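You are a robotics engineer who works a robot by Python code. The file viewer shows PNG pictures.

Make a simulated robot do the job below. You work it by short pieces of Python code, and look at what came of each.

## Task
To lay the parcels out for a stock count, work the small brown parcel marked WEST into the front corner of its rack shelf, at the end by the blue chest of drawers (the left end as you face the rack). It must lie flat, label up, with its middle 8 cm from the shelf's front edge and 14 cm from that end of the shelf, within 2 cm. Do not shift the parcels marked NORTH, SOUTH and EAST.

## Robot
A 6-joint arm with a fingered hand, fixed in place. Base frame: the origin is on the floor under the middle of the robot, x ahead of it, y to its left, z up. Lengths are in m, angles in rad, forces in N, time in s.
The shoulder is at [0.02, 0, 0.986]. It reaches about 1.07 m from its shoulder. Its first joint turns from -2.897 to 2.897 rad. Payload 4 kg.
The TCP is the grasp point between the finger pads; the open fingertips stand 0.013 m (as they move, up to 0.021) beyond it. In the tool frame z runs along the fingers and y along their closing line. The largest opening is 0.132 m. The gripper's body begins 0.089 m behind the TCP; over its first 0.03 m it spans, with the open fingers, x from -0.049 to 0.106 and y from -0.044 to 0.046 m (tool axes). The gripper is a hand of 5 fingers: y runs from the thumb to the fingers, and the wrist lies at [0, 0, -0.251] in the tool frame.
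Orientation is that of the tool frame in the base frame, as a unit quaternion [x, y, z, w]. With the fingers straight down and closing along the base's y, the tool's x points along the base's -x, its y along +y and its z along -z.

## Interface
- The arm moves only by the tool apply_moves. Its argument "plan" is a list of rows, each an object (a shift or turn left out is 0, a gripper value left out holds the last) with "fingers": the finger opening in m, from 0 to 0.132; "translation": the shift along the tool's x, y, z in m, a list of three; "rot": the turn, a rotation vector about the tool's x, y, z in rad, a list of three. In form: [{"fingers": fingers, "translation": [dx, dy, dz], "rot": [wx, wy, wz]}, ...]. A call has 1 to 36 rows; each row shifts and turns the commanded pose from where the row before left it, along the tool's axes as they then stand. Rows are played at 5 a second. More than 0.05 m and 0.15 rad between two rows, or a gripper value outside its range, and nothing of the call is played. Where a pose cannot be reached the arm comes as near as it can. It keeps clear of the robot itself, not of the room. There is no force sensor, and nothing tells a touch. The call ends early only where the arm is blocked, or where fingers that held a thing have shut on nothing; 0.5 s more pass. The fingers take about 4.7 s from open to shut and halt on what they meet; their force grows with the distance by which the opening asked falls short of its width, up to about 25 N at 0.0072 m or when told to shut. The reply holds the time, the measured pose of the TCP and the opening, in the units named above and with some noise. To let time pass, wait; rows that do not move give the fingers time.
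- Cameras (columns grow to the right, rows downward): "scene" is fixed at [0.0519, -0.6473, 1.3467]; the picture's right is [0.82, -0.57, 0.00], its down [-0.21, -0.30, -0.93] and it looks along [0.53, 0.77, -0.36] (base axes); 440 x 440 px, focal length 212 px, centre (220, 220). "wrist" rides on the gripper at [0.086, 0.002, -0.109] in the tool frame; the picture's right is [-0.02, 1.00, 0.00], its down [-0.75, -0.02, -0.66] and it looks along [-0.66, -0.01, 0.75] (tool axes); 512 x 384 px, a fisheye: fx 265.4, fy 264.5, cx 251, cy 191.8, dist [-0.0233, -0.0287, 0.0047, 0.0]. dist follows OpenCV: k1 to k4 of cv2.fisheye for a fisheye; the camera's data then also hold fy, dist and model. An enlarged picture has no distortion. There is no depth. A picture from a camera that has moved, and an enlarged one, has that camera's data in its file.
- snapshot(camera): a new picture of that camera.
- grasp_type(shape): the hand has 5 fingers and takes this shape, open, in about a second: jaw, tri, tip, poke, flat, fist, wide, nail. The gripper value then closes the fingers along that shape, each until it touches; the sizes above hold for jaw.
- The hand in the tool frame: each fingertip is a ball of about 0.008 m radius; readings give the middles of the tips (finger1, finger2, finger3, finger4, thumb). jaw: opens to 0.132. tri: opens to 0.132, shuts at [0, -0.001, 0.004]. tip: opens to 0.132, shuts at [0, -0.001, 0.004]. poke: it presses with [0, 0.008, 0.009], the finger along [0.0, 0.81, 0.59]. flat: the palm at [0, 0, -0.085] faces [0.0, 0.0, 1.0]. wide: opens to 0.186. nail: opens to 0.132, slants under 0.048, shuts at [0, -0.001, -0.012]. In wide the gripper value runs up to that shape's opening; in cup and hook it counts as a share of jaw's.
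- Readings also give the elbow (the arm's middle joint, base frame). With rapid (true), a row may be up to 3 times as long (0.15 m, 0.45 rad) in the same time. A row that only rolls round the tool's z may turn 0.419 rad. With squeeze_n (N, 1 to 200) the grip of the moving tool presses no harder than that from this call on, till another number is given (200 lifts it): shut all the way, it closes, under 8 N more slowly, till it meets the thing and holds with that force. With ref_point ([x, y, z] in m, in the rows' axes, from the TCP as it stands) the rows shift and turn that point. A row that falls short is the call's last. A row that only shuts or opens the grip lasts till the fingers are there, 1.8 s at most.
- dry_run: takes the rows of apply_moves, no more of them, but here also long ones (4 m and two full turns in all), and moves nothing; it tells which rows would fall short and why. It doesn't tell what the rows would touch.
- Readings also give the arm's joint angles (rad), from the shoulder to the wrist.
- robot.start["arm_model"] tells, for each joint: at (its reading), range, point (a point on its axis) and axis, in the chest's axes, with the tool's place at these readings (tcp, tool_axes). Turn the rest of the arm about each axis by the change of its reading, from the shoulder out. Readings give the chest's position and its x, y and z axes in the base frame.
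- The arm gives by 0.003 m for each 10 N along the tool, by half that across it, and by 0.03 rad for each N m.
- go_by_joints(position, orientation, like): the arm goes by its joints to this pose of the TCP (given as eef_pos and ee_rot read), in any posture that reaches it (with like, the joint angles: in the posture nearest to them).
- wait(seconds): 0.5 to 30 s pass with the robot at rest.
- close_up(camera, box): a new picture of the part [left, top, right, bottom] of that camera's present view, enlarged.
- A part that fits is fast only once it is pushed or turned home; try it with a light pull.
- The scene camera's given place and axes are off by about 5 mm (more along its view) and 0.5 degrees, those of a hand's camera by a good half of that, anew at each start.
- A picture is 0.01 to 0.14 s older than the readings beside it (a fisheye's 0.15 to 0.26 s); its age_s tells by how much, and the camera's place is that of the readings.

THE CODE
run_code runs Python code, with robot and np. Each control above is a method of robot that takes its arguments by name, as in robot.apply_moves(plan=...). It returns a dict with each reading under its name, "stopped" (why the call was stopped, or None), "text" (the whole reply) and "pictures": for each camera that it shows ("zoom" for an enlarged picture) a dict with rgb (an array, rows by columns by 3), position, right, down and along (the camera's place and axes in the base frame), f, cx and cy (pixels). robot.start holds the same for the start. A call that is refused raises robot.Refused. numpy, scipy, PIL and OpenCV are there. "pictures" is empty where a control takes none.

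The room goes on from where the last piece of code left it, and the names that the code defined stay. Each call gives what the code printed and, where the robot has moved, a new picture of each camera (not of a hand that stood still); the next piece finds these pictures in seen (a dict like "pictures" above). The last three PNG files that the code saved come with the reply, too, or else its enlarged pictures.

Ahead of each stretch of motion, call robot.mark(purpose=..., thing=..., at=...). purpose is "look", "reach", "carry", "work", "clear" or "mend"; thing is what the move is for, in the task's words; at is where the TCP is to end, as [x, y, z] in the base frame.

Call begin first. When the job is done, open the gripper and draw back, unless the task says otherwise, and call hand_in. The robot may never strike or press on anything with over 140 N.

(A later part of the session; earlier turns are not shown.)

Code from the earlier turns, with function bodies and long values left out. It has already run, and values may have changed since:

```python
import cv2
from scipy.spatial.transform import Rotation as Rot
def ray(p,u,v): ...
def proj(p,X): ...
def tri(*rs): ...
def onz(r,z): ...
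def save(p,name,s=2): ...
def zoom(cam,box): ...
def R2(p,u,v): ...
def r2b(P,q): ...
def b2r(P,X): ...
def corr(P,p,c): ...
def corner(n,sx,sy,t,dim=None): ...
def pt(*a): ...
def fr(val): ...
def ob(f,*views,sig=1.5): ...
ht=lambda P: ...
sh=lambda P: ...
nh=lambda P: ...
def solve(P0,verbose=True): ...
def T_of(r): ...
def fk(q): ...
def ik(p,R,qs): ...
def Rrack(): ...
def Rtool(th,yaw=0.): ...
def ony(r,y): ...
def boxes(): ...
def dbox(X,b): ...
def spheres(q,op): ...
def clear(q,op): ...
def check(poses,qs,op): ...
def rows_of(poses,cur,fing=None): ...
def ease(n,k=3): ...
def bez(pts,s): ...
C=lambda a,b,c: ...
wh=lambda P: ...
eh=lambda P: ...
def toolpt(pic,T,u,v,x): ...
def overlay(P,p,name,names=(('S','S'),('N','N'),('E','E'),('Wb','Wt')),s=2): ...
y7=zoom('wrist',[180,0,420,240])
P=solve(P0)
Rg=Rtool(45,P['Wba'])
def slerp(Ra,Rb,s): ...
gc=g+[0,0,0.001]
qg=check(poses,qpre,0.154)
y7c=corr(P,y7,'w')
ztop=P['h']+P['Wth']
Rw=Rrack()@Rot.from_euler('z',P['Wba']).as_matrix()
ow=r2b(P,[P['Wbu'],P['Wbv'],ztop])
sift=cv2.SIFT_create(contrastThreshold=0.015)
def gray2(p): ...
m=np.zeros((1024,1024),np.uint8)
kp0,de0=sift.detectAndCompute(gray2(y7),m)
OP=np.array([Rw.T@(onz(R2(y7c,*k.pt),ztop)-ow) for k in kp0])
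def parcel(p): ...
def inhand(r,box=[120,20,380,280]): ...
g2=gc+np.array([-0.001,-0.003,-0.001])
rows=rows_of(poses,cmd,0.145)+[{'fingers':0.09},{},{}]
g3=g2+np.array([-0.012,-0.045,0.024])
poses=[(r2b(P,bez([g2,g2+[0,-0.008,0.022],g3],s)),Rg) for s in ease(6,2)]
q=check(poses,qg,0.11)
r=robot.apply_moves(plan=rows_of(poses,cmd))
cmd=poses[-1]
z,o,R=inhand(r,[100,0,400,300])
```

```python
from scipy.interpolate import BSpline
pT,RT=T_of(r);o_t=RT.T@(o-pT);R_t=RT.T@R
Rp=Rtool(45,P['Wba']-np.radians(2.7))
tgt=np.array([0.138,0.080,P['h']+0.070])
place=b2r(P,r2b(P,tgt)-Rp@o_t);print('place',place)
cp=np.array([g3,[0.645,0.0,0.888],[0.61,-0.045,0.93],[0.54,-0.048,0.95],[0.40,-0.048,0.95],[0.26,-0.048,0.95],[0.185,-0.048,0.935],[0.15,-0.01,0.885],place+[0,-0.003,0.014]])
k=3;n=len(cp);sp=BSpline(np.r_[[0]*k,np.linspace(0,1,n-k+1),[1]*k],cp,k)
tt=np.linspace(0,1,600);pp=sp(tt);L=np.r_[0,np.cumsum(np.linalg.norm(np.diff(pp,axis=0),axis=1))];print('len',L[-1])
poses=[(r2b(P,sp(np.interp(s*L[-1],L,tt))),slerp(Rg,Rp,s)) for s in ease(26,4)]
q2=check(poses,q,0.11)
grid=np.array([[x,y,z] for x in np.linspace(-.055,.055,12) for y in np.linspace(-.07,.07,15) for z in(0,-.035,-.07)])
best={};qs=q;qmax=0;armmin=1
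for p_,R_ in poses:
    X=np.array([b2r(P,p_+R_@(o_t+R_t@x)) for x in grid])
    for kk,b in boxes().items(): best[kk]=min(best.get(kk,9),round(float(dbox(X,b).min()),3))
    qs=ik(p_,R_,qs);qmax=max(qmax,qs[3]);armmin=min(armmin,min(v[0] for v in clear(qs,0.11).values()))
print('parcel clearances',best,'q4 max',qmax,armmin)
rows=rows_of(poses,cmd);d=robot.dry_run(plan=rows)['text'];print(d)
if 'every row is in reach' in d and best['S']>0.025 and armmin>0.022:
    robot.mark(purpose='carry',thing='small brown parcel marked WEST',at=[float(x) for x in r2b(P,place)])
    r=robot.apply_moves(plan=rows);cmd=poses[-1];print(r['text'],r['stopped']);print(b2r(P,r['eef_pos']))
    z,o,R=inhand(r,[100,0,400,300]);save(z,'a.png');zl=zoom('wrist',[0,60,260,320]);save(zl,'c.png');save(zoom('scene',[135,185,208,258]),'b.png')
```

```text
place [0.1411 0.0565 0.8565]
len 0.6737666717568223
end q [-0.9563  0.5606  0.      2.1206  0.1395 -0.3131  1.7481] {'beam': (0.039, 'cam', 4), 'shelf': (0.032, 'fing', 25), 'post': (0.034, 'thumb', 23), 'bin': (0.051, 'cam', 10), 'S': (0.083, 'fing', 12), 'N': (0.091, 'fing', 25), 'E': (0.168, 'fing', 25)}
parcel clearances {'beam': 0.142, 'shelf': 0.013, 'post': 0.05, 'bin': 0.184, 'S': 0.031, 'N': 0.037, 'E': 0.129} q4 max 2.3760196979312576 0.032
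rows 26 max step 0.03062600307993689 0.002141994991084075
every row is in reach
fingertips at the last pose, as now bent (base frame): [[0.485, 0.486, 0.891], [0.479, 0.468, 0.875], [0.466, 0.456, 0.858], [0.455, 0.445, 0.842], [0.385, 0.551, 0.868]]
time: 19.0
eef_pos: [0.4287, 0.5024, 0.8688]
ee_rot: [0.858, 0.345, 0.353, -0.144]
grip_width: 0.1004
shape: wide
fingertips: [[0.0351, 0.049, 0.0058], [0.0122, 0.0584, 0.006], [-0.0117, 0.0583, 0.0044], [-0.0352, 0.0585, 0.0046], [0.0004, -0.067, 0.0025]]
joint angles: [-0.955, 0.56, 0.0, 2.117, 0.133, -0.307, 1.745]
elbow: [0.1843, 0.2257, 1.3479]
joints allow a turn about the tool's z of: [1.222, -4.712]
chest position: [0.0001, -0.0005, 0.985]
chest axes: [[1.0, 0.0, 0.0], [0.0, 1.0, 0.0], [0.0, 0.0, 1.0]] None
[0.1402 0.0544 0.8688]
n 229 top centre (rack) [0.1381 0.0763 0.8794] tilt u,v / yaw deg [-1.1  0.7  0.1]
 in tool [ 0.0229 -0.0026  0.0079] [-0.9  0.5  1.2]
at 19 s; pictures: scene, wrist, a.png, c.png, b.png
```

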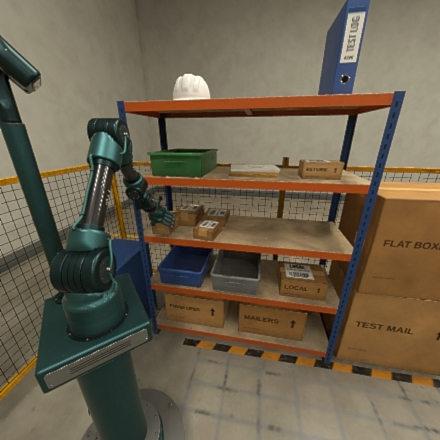

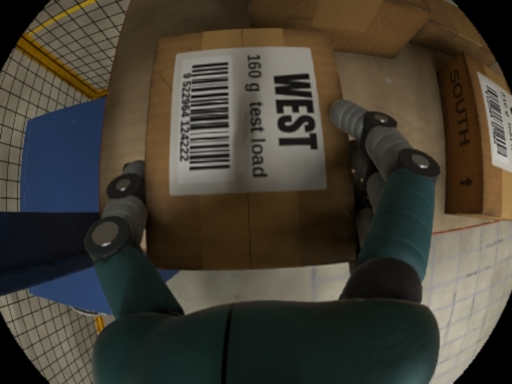

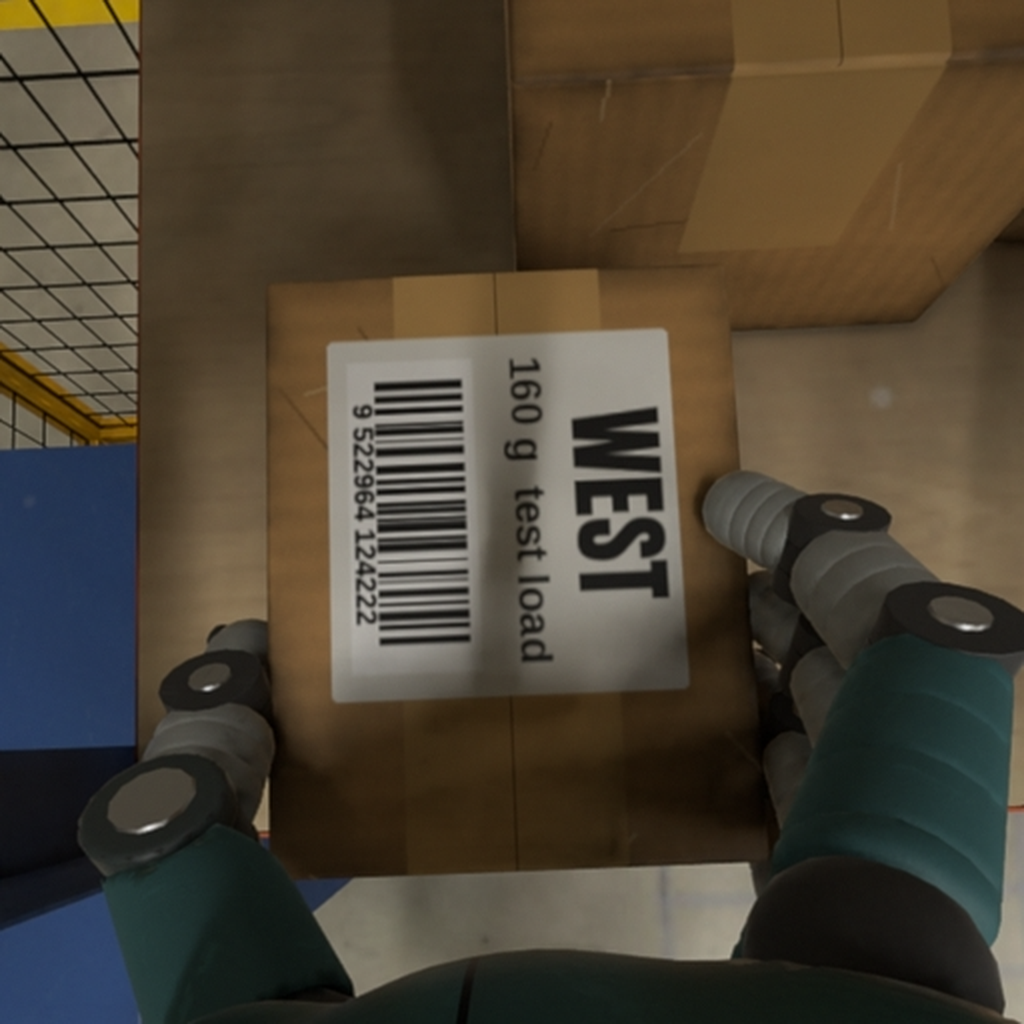

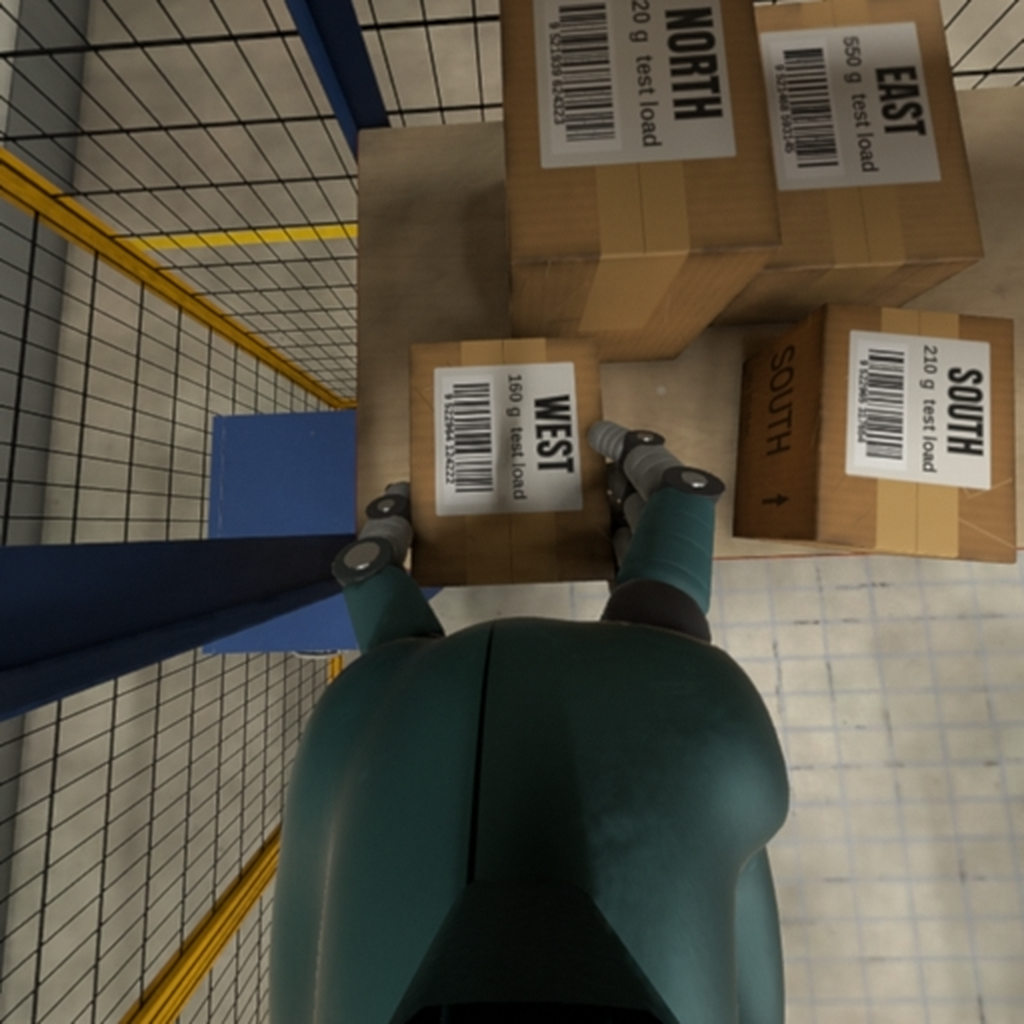

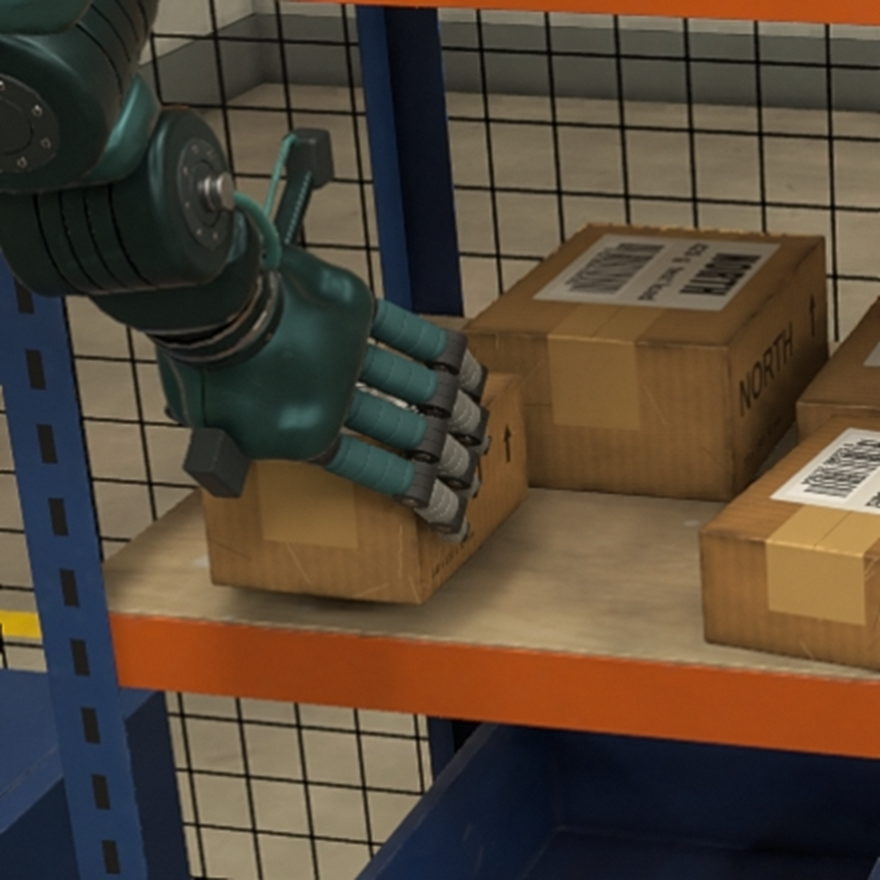

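```python
zc_=corr(P,z,'w')
E=[b2r(P,onz(R2(zc_,*a),P['h'])) for a in [(138,100),(136,400),(135,730),(264,837),(1016,811),(917,321)]]
print(np.array(E))
ue=np.mean([e[0] for e in E[1:3]]);ve=np.mean([e[1] for e in E[3:5]]);oc=b2r(P,o+R@np.array([0,0,-0.035]))
print('from end',oc[0]-ue,'from front',oc[1]-ve)
du,dv=0.139-(oc[0]-ue),0.080-(oc[1]-ve)
c0=b2r(P,cmd[0]);pl=np.array([c0[0]+du,c0[1]+dv,0.8565]);print(du,dv,pl)
if abs(du)<0.008 and abs(dv)<0.008:
    robot.mark(purpose='carry',thing='small brown parcel marked WEST',at=[float(x) for x in r2b(P,pl)])
    poses=[(r2b(P,bez([c0,pl+[0,0,0.006],pl],s)),Rp) for s in(0.4,0.75,1)]
    r=robot.apply_moves(plan=rows_of(poses,cmd));cmd=poses[-1];print(r['text'],r['stopped']);print(b2r(P,r['eef_pos']))
    z,o,R=inhand(r,[100,0,400,300]);save(z,'a.png');save(zoom('scene',[135,185,208,258]),'b.png')
```

```text
[[-0.0026  0.2919  0.7976]
 [-0.0028  0.1689  0.7976]
 [-0.0026  0.0429  0.7976]
 [ 0.0448  0.0024  0.7976]
 [ 0.3137  0.0023  0.7976]
 [ 0.2938  0.1851  0.7976]]
from end 0.14035584121629266 from front 0.07320637562020395
-0.001355841216292647 0.006793624379796054 [0.1398 0.0603 0.8565]
rows 3 max step 0.007537722588409459 1.1406831168103116e-17
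time: 20.0
eef_pos: [0.434, 0.5083, 0.8569]
ee_rot: [0.856, 0.347, 0.355, -0.144]
grip_width: 0.1003
shape: wide
fingertips: [[0.0351, 0.049, 0.0058], [0.0122, 0.0584, 0.006], [-0.0117, 0.0583, 0.0044], [-0.0352, 0.0585, 0.0046], [0.0004, -0.067, 0.0025]]
joint angles: [-0.955, 0.597, 0.0, 2.103, 0.138, -0.335, 1.747]
elbow: [0.1865, 0.2378, 1.3387]
joints allow a turn about the tool's z of: [1.222, -4.712]
chest position: [0.0001, -0.0005, 0.985]
chest axes: [[1.0, 0.0, 0.0], [0.0, 1.0, 0.0], [0.0, 0.0, 1.0]] None
[0.1398 0.0623 0.8569]
n 236 top centre (rack) [0.1379 0.084  0.8662] tilt u,v / yaw deg [-0.   0.6  0.2]
 in tool [ 0.0219 -0.0022  0.0088] [-0.1  0.6  1.1]
at 20 s; pictures: scene, wrist, a.png, b.png
```

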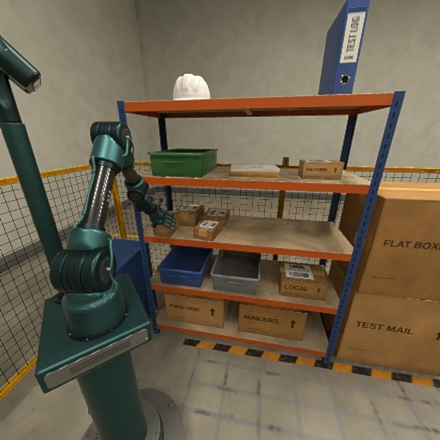

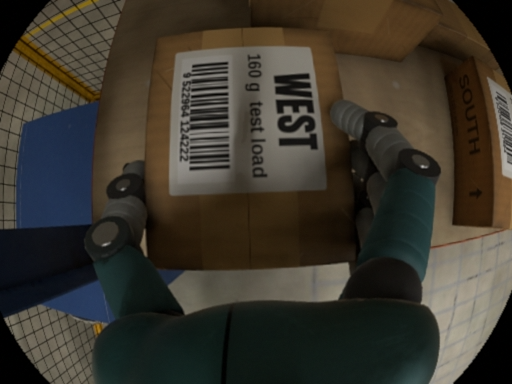

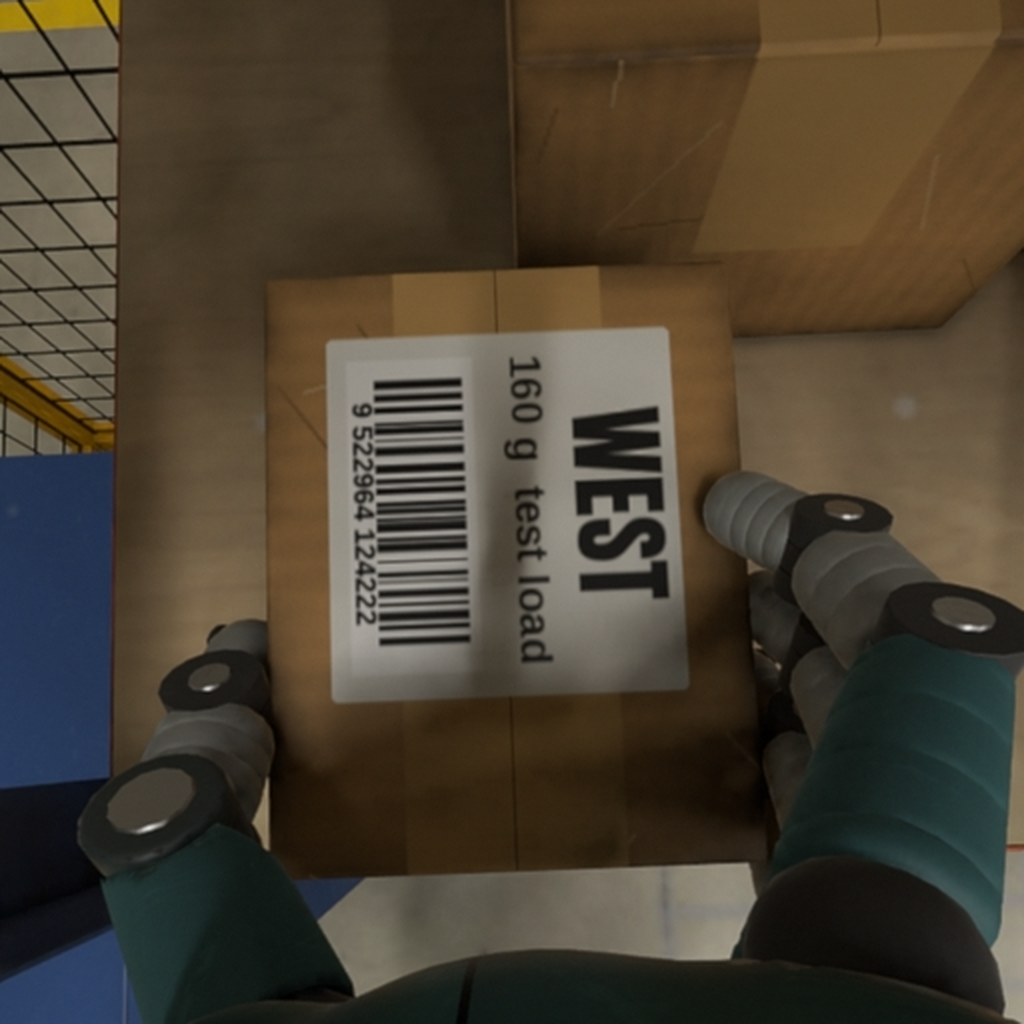

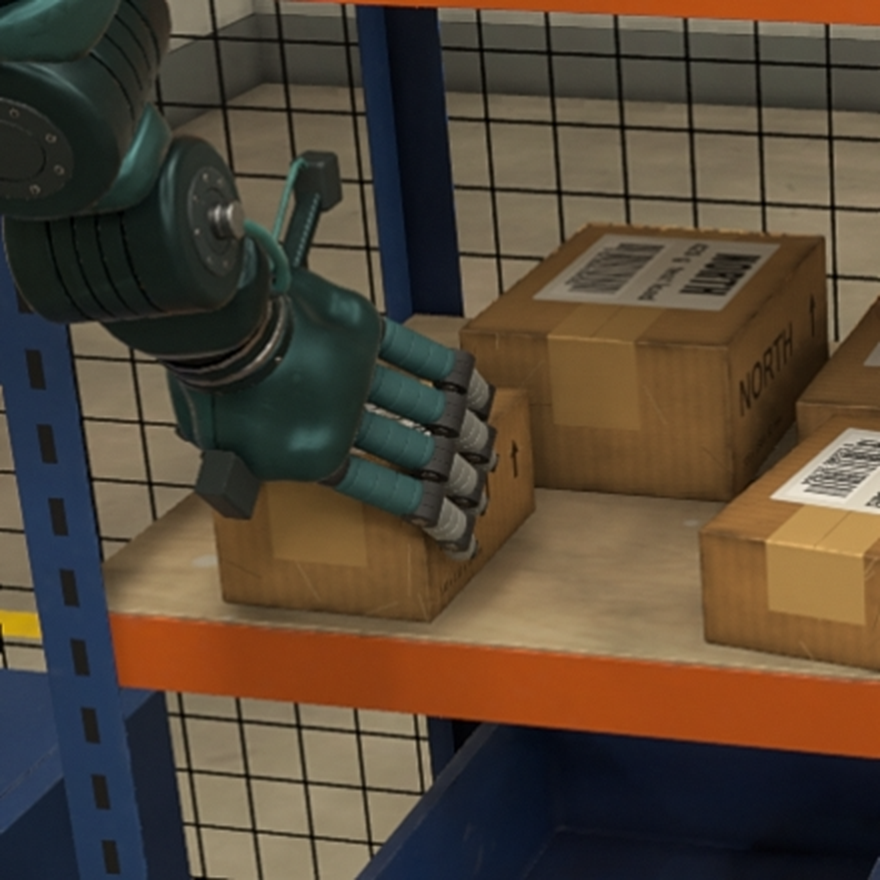

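```python
c0=b2r(P,cmd[0]);end=np.array([0.16,-0.14,0.96])
poses=[(r2b(P,bez([c0,c0+[-0.002,-0.05,0.045],[0.145,-0.07,0.93],end],s)),slerp(Rp,Rtool(60),s*s)) for s in ease(11,2)]
check(poses,q2,0.138)
Wbox=((0.138,0.083,P['h']+0.035),(0.055,0.07,0.035),0.)
fp=[(x,y,z) for x in(-.035,-.012,.012,.035) for y,z in[(.063,-.051),(.070,-.034),(.077,-.018),(.077,0.002)]]+[(0,-.059,-.047),(0,-.068,-.032),(0,-.077,-.017),(0,-.079,-.001)]
dm=[round(float(dbox(np.array([b2r(P,p+R@np.array(f)) for f in fp]),Wbox).min()-0.01),3) for p,R in poses];print(dm)
rows=[{'fingers':0.138},{}]+rows_of(poses,cmd);d=robot.dry_run(plan=rows)['text'];print(d)
qs=q2;am_=1
for p_,R_ in poses:
    qs=ik(p_,R_,qs);am_=min(am_,min(v[0] for v in clear(qs,0.138).values()))
if 'every row is in reach' in d and am_>0.012 and min(dm)>0.003:
    robot.mark(purpose='clear',thing='small brown parcel marked WEST',at=[float(x) for x in r2b(P,end)])
    r=robot.apply_moves(plan=rows);cmd=poses[-1];print(r['text'],r['stopped']);print(b2r(P,r['eef_pos']))
    zfin=zoom('scene',[135,185,208,258]);zfin2=zoom('scene',[170,185,243,258])
    Pf=dict(P,Wbu=0.14,Wbv=0.08,Wba=0.)
    overlay(Pf,zfin,'a.png');overlay(Pf,zfin2,'b.png')
    zw=zoom('wrist',[130,0,400,270]);overlay(Pf,zw,'c.png')
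```

```text
end q [-0.949   0.0822  0.      2.4028  0.0823  0.1383  1.7015] {'beam': (0.035, 'cam', 4), 'shelf': (0.022, 'fing', 0), 'post': (0.016, 'thumb', 1), 'bin': (0.066, 'cam', 5), 'S': (0.101, 'fing', 1), 'N': (0.09, 'fing', 0), 'E': (0.158, 'fing', 0)}
[0.008, 0.013, 0.015, 0.027, 0.047, 0.069, 0.093, 0.114, 0.136, 0.151, 0.159]
rows 11 max step 0.026475008314573837 0.04858752289617595
every row is in reach
fingertips at the last pose, as now bent (base frame): [[0.364, 0.341, 0.972], [0.356, 0.32, 0.961], [0.342, 0.305, 0.949], [0.327, 0.291, 0.938], [0.26, 0.4, 0.957]]
time: 24.6
eef_pos: [0.3039, 0.352, 0.9599]
ee_rot: [0.893, 0.369, 0.239, -0.097]
grip_width: 0.1374
shape: wide
fingertips: [[0.0349, 0.0763, 0.003], [0.0117, 0.0777, 0.0041], [-0.0119, 0.0765, 0.004], [-0.0341, 0.0772, 0.0024], [-0.0001, -0.0793, 0.0005]]
joint angles: [-0.955, 0.084, 0.0, 2.398, 0.087, 0.143, 1.707]
elbow: [0.066, 0.0648, 1.4351]
joints allow a turn about the tool's z of: [1.222, -4.712]
chest position: [0.0001, -0.0005, 0.985]
chest axes: [[1.0, 0.0, 0.0], [0.0, 1.0, 0.0], [0.0, 0.0, 1.0]] None
[ 0.1583 -0.1402  0.9599]
at 25 s; pictures: scene, wrist, a.png, b.png, c.png
```

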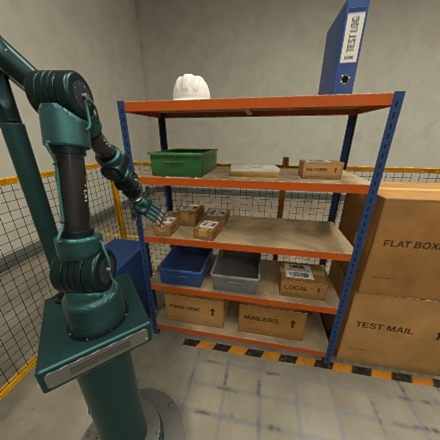

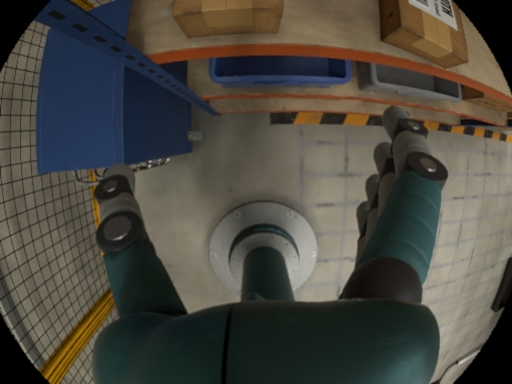

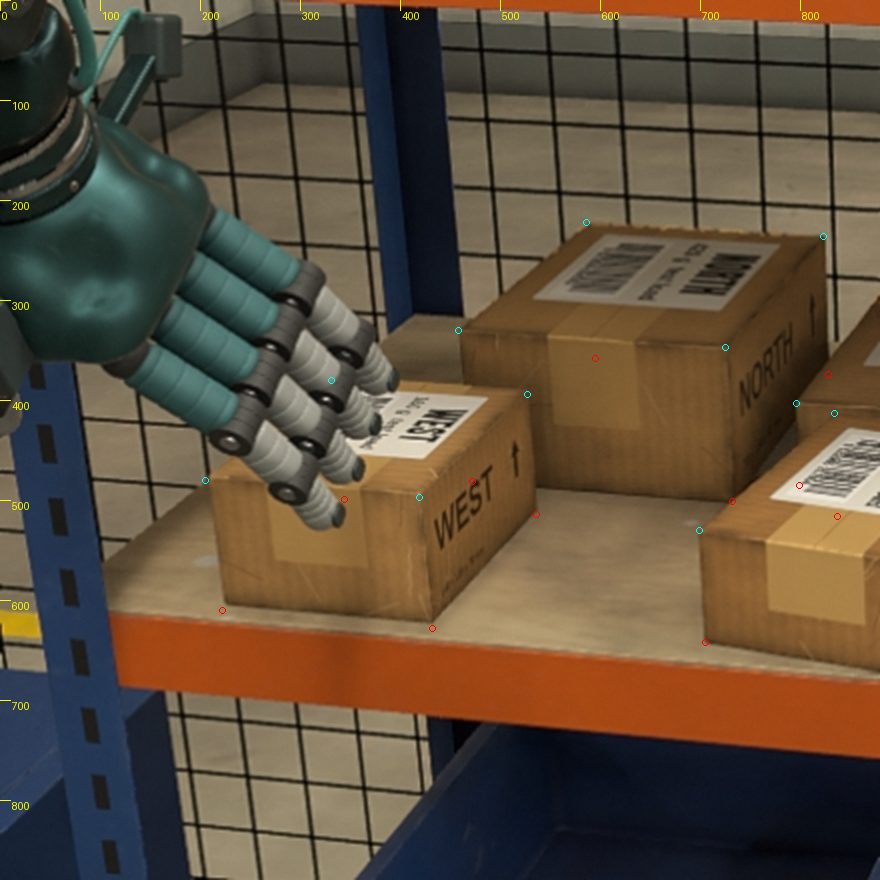

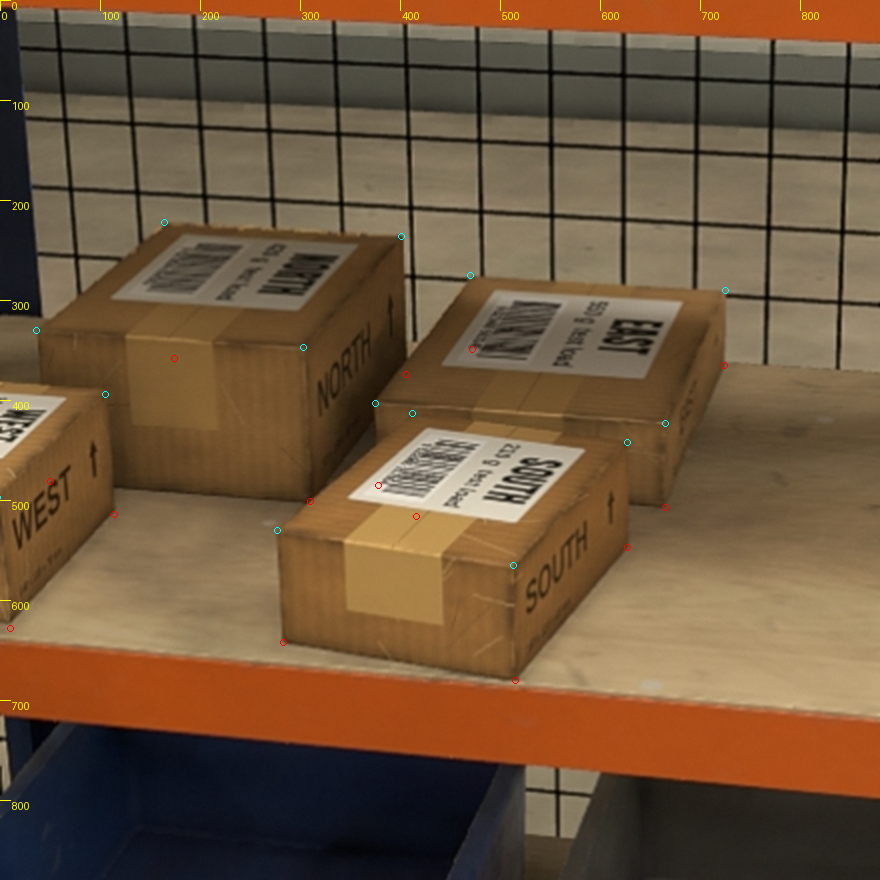

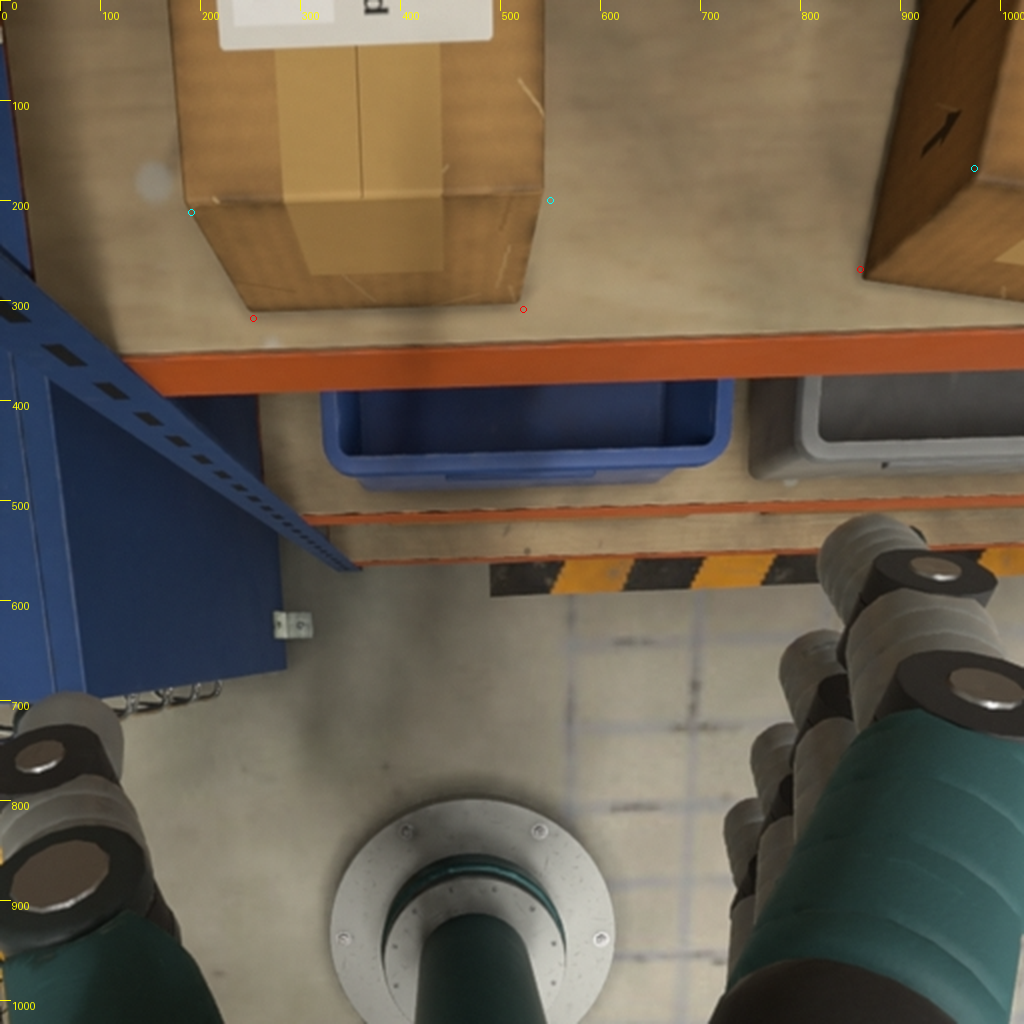

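```python
zwc=corr(P,zw,'w');f=lambda *a:b2r(P,onz(R2(zwc,*a),P['h']))
bl,br,fe,le=f(249,311),f(519,303),f(390,347),f(22,180)
print('wrist: from end',(bl[0]+br[0])/2-le[0],'from front',(bl[1]+br[1])/2+0.07-fe[1])
zs=corr(P,zfin,'s');f=lambda *a:b2r(P,onz(R2(zs,*a),P['h']))
print('scene centre',(f(224,602)+f(535,511))/2)
```

```text
wrist: from end 0.14029863807084253 from front 0.08473241347174204
scene centre [0.1369 0.0866 0.7976]
at 25 s; pictures: none, as the robot has not moved
```

Request:
hand_in()

```text
Handed in.
```

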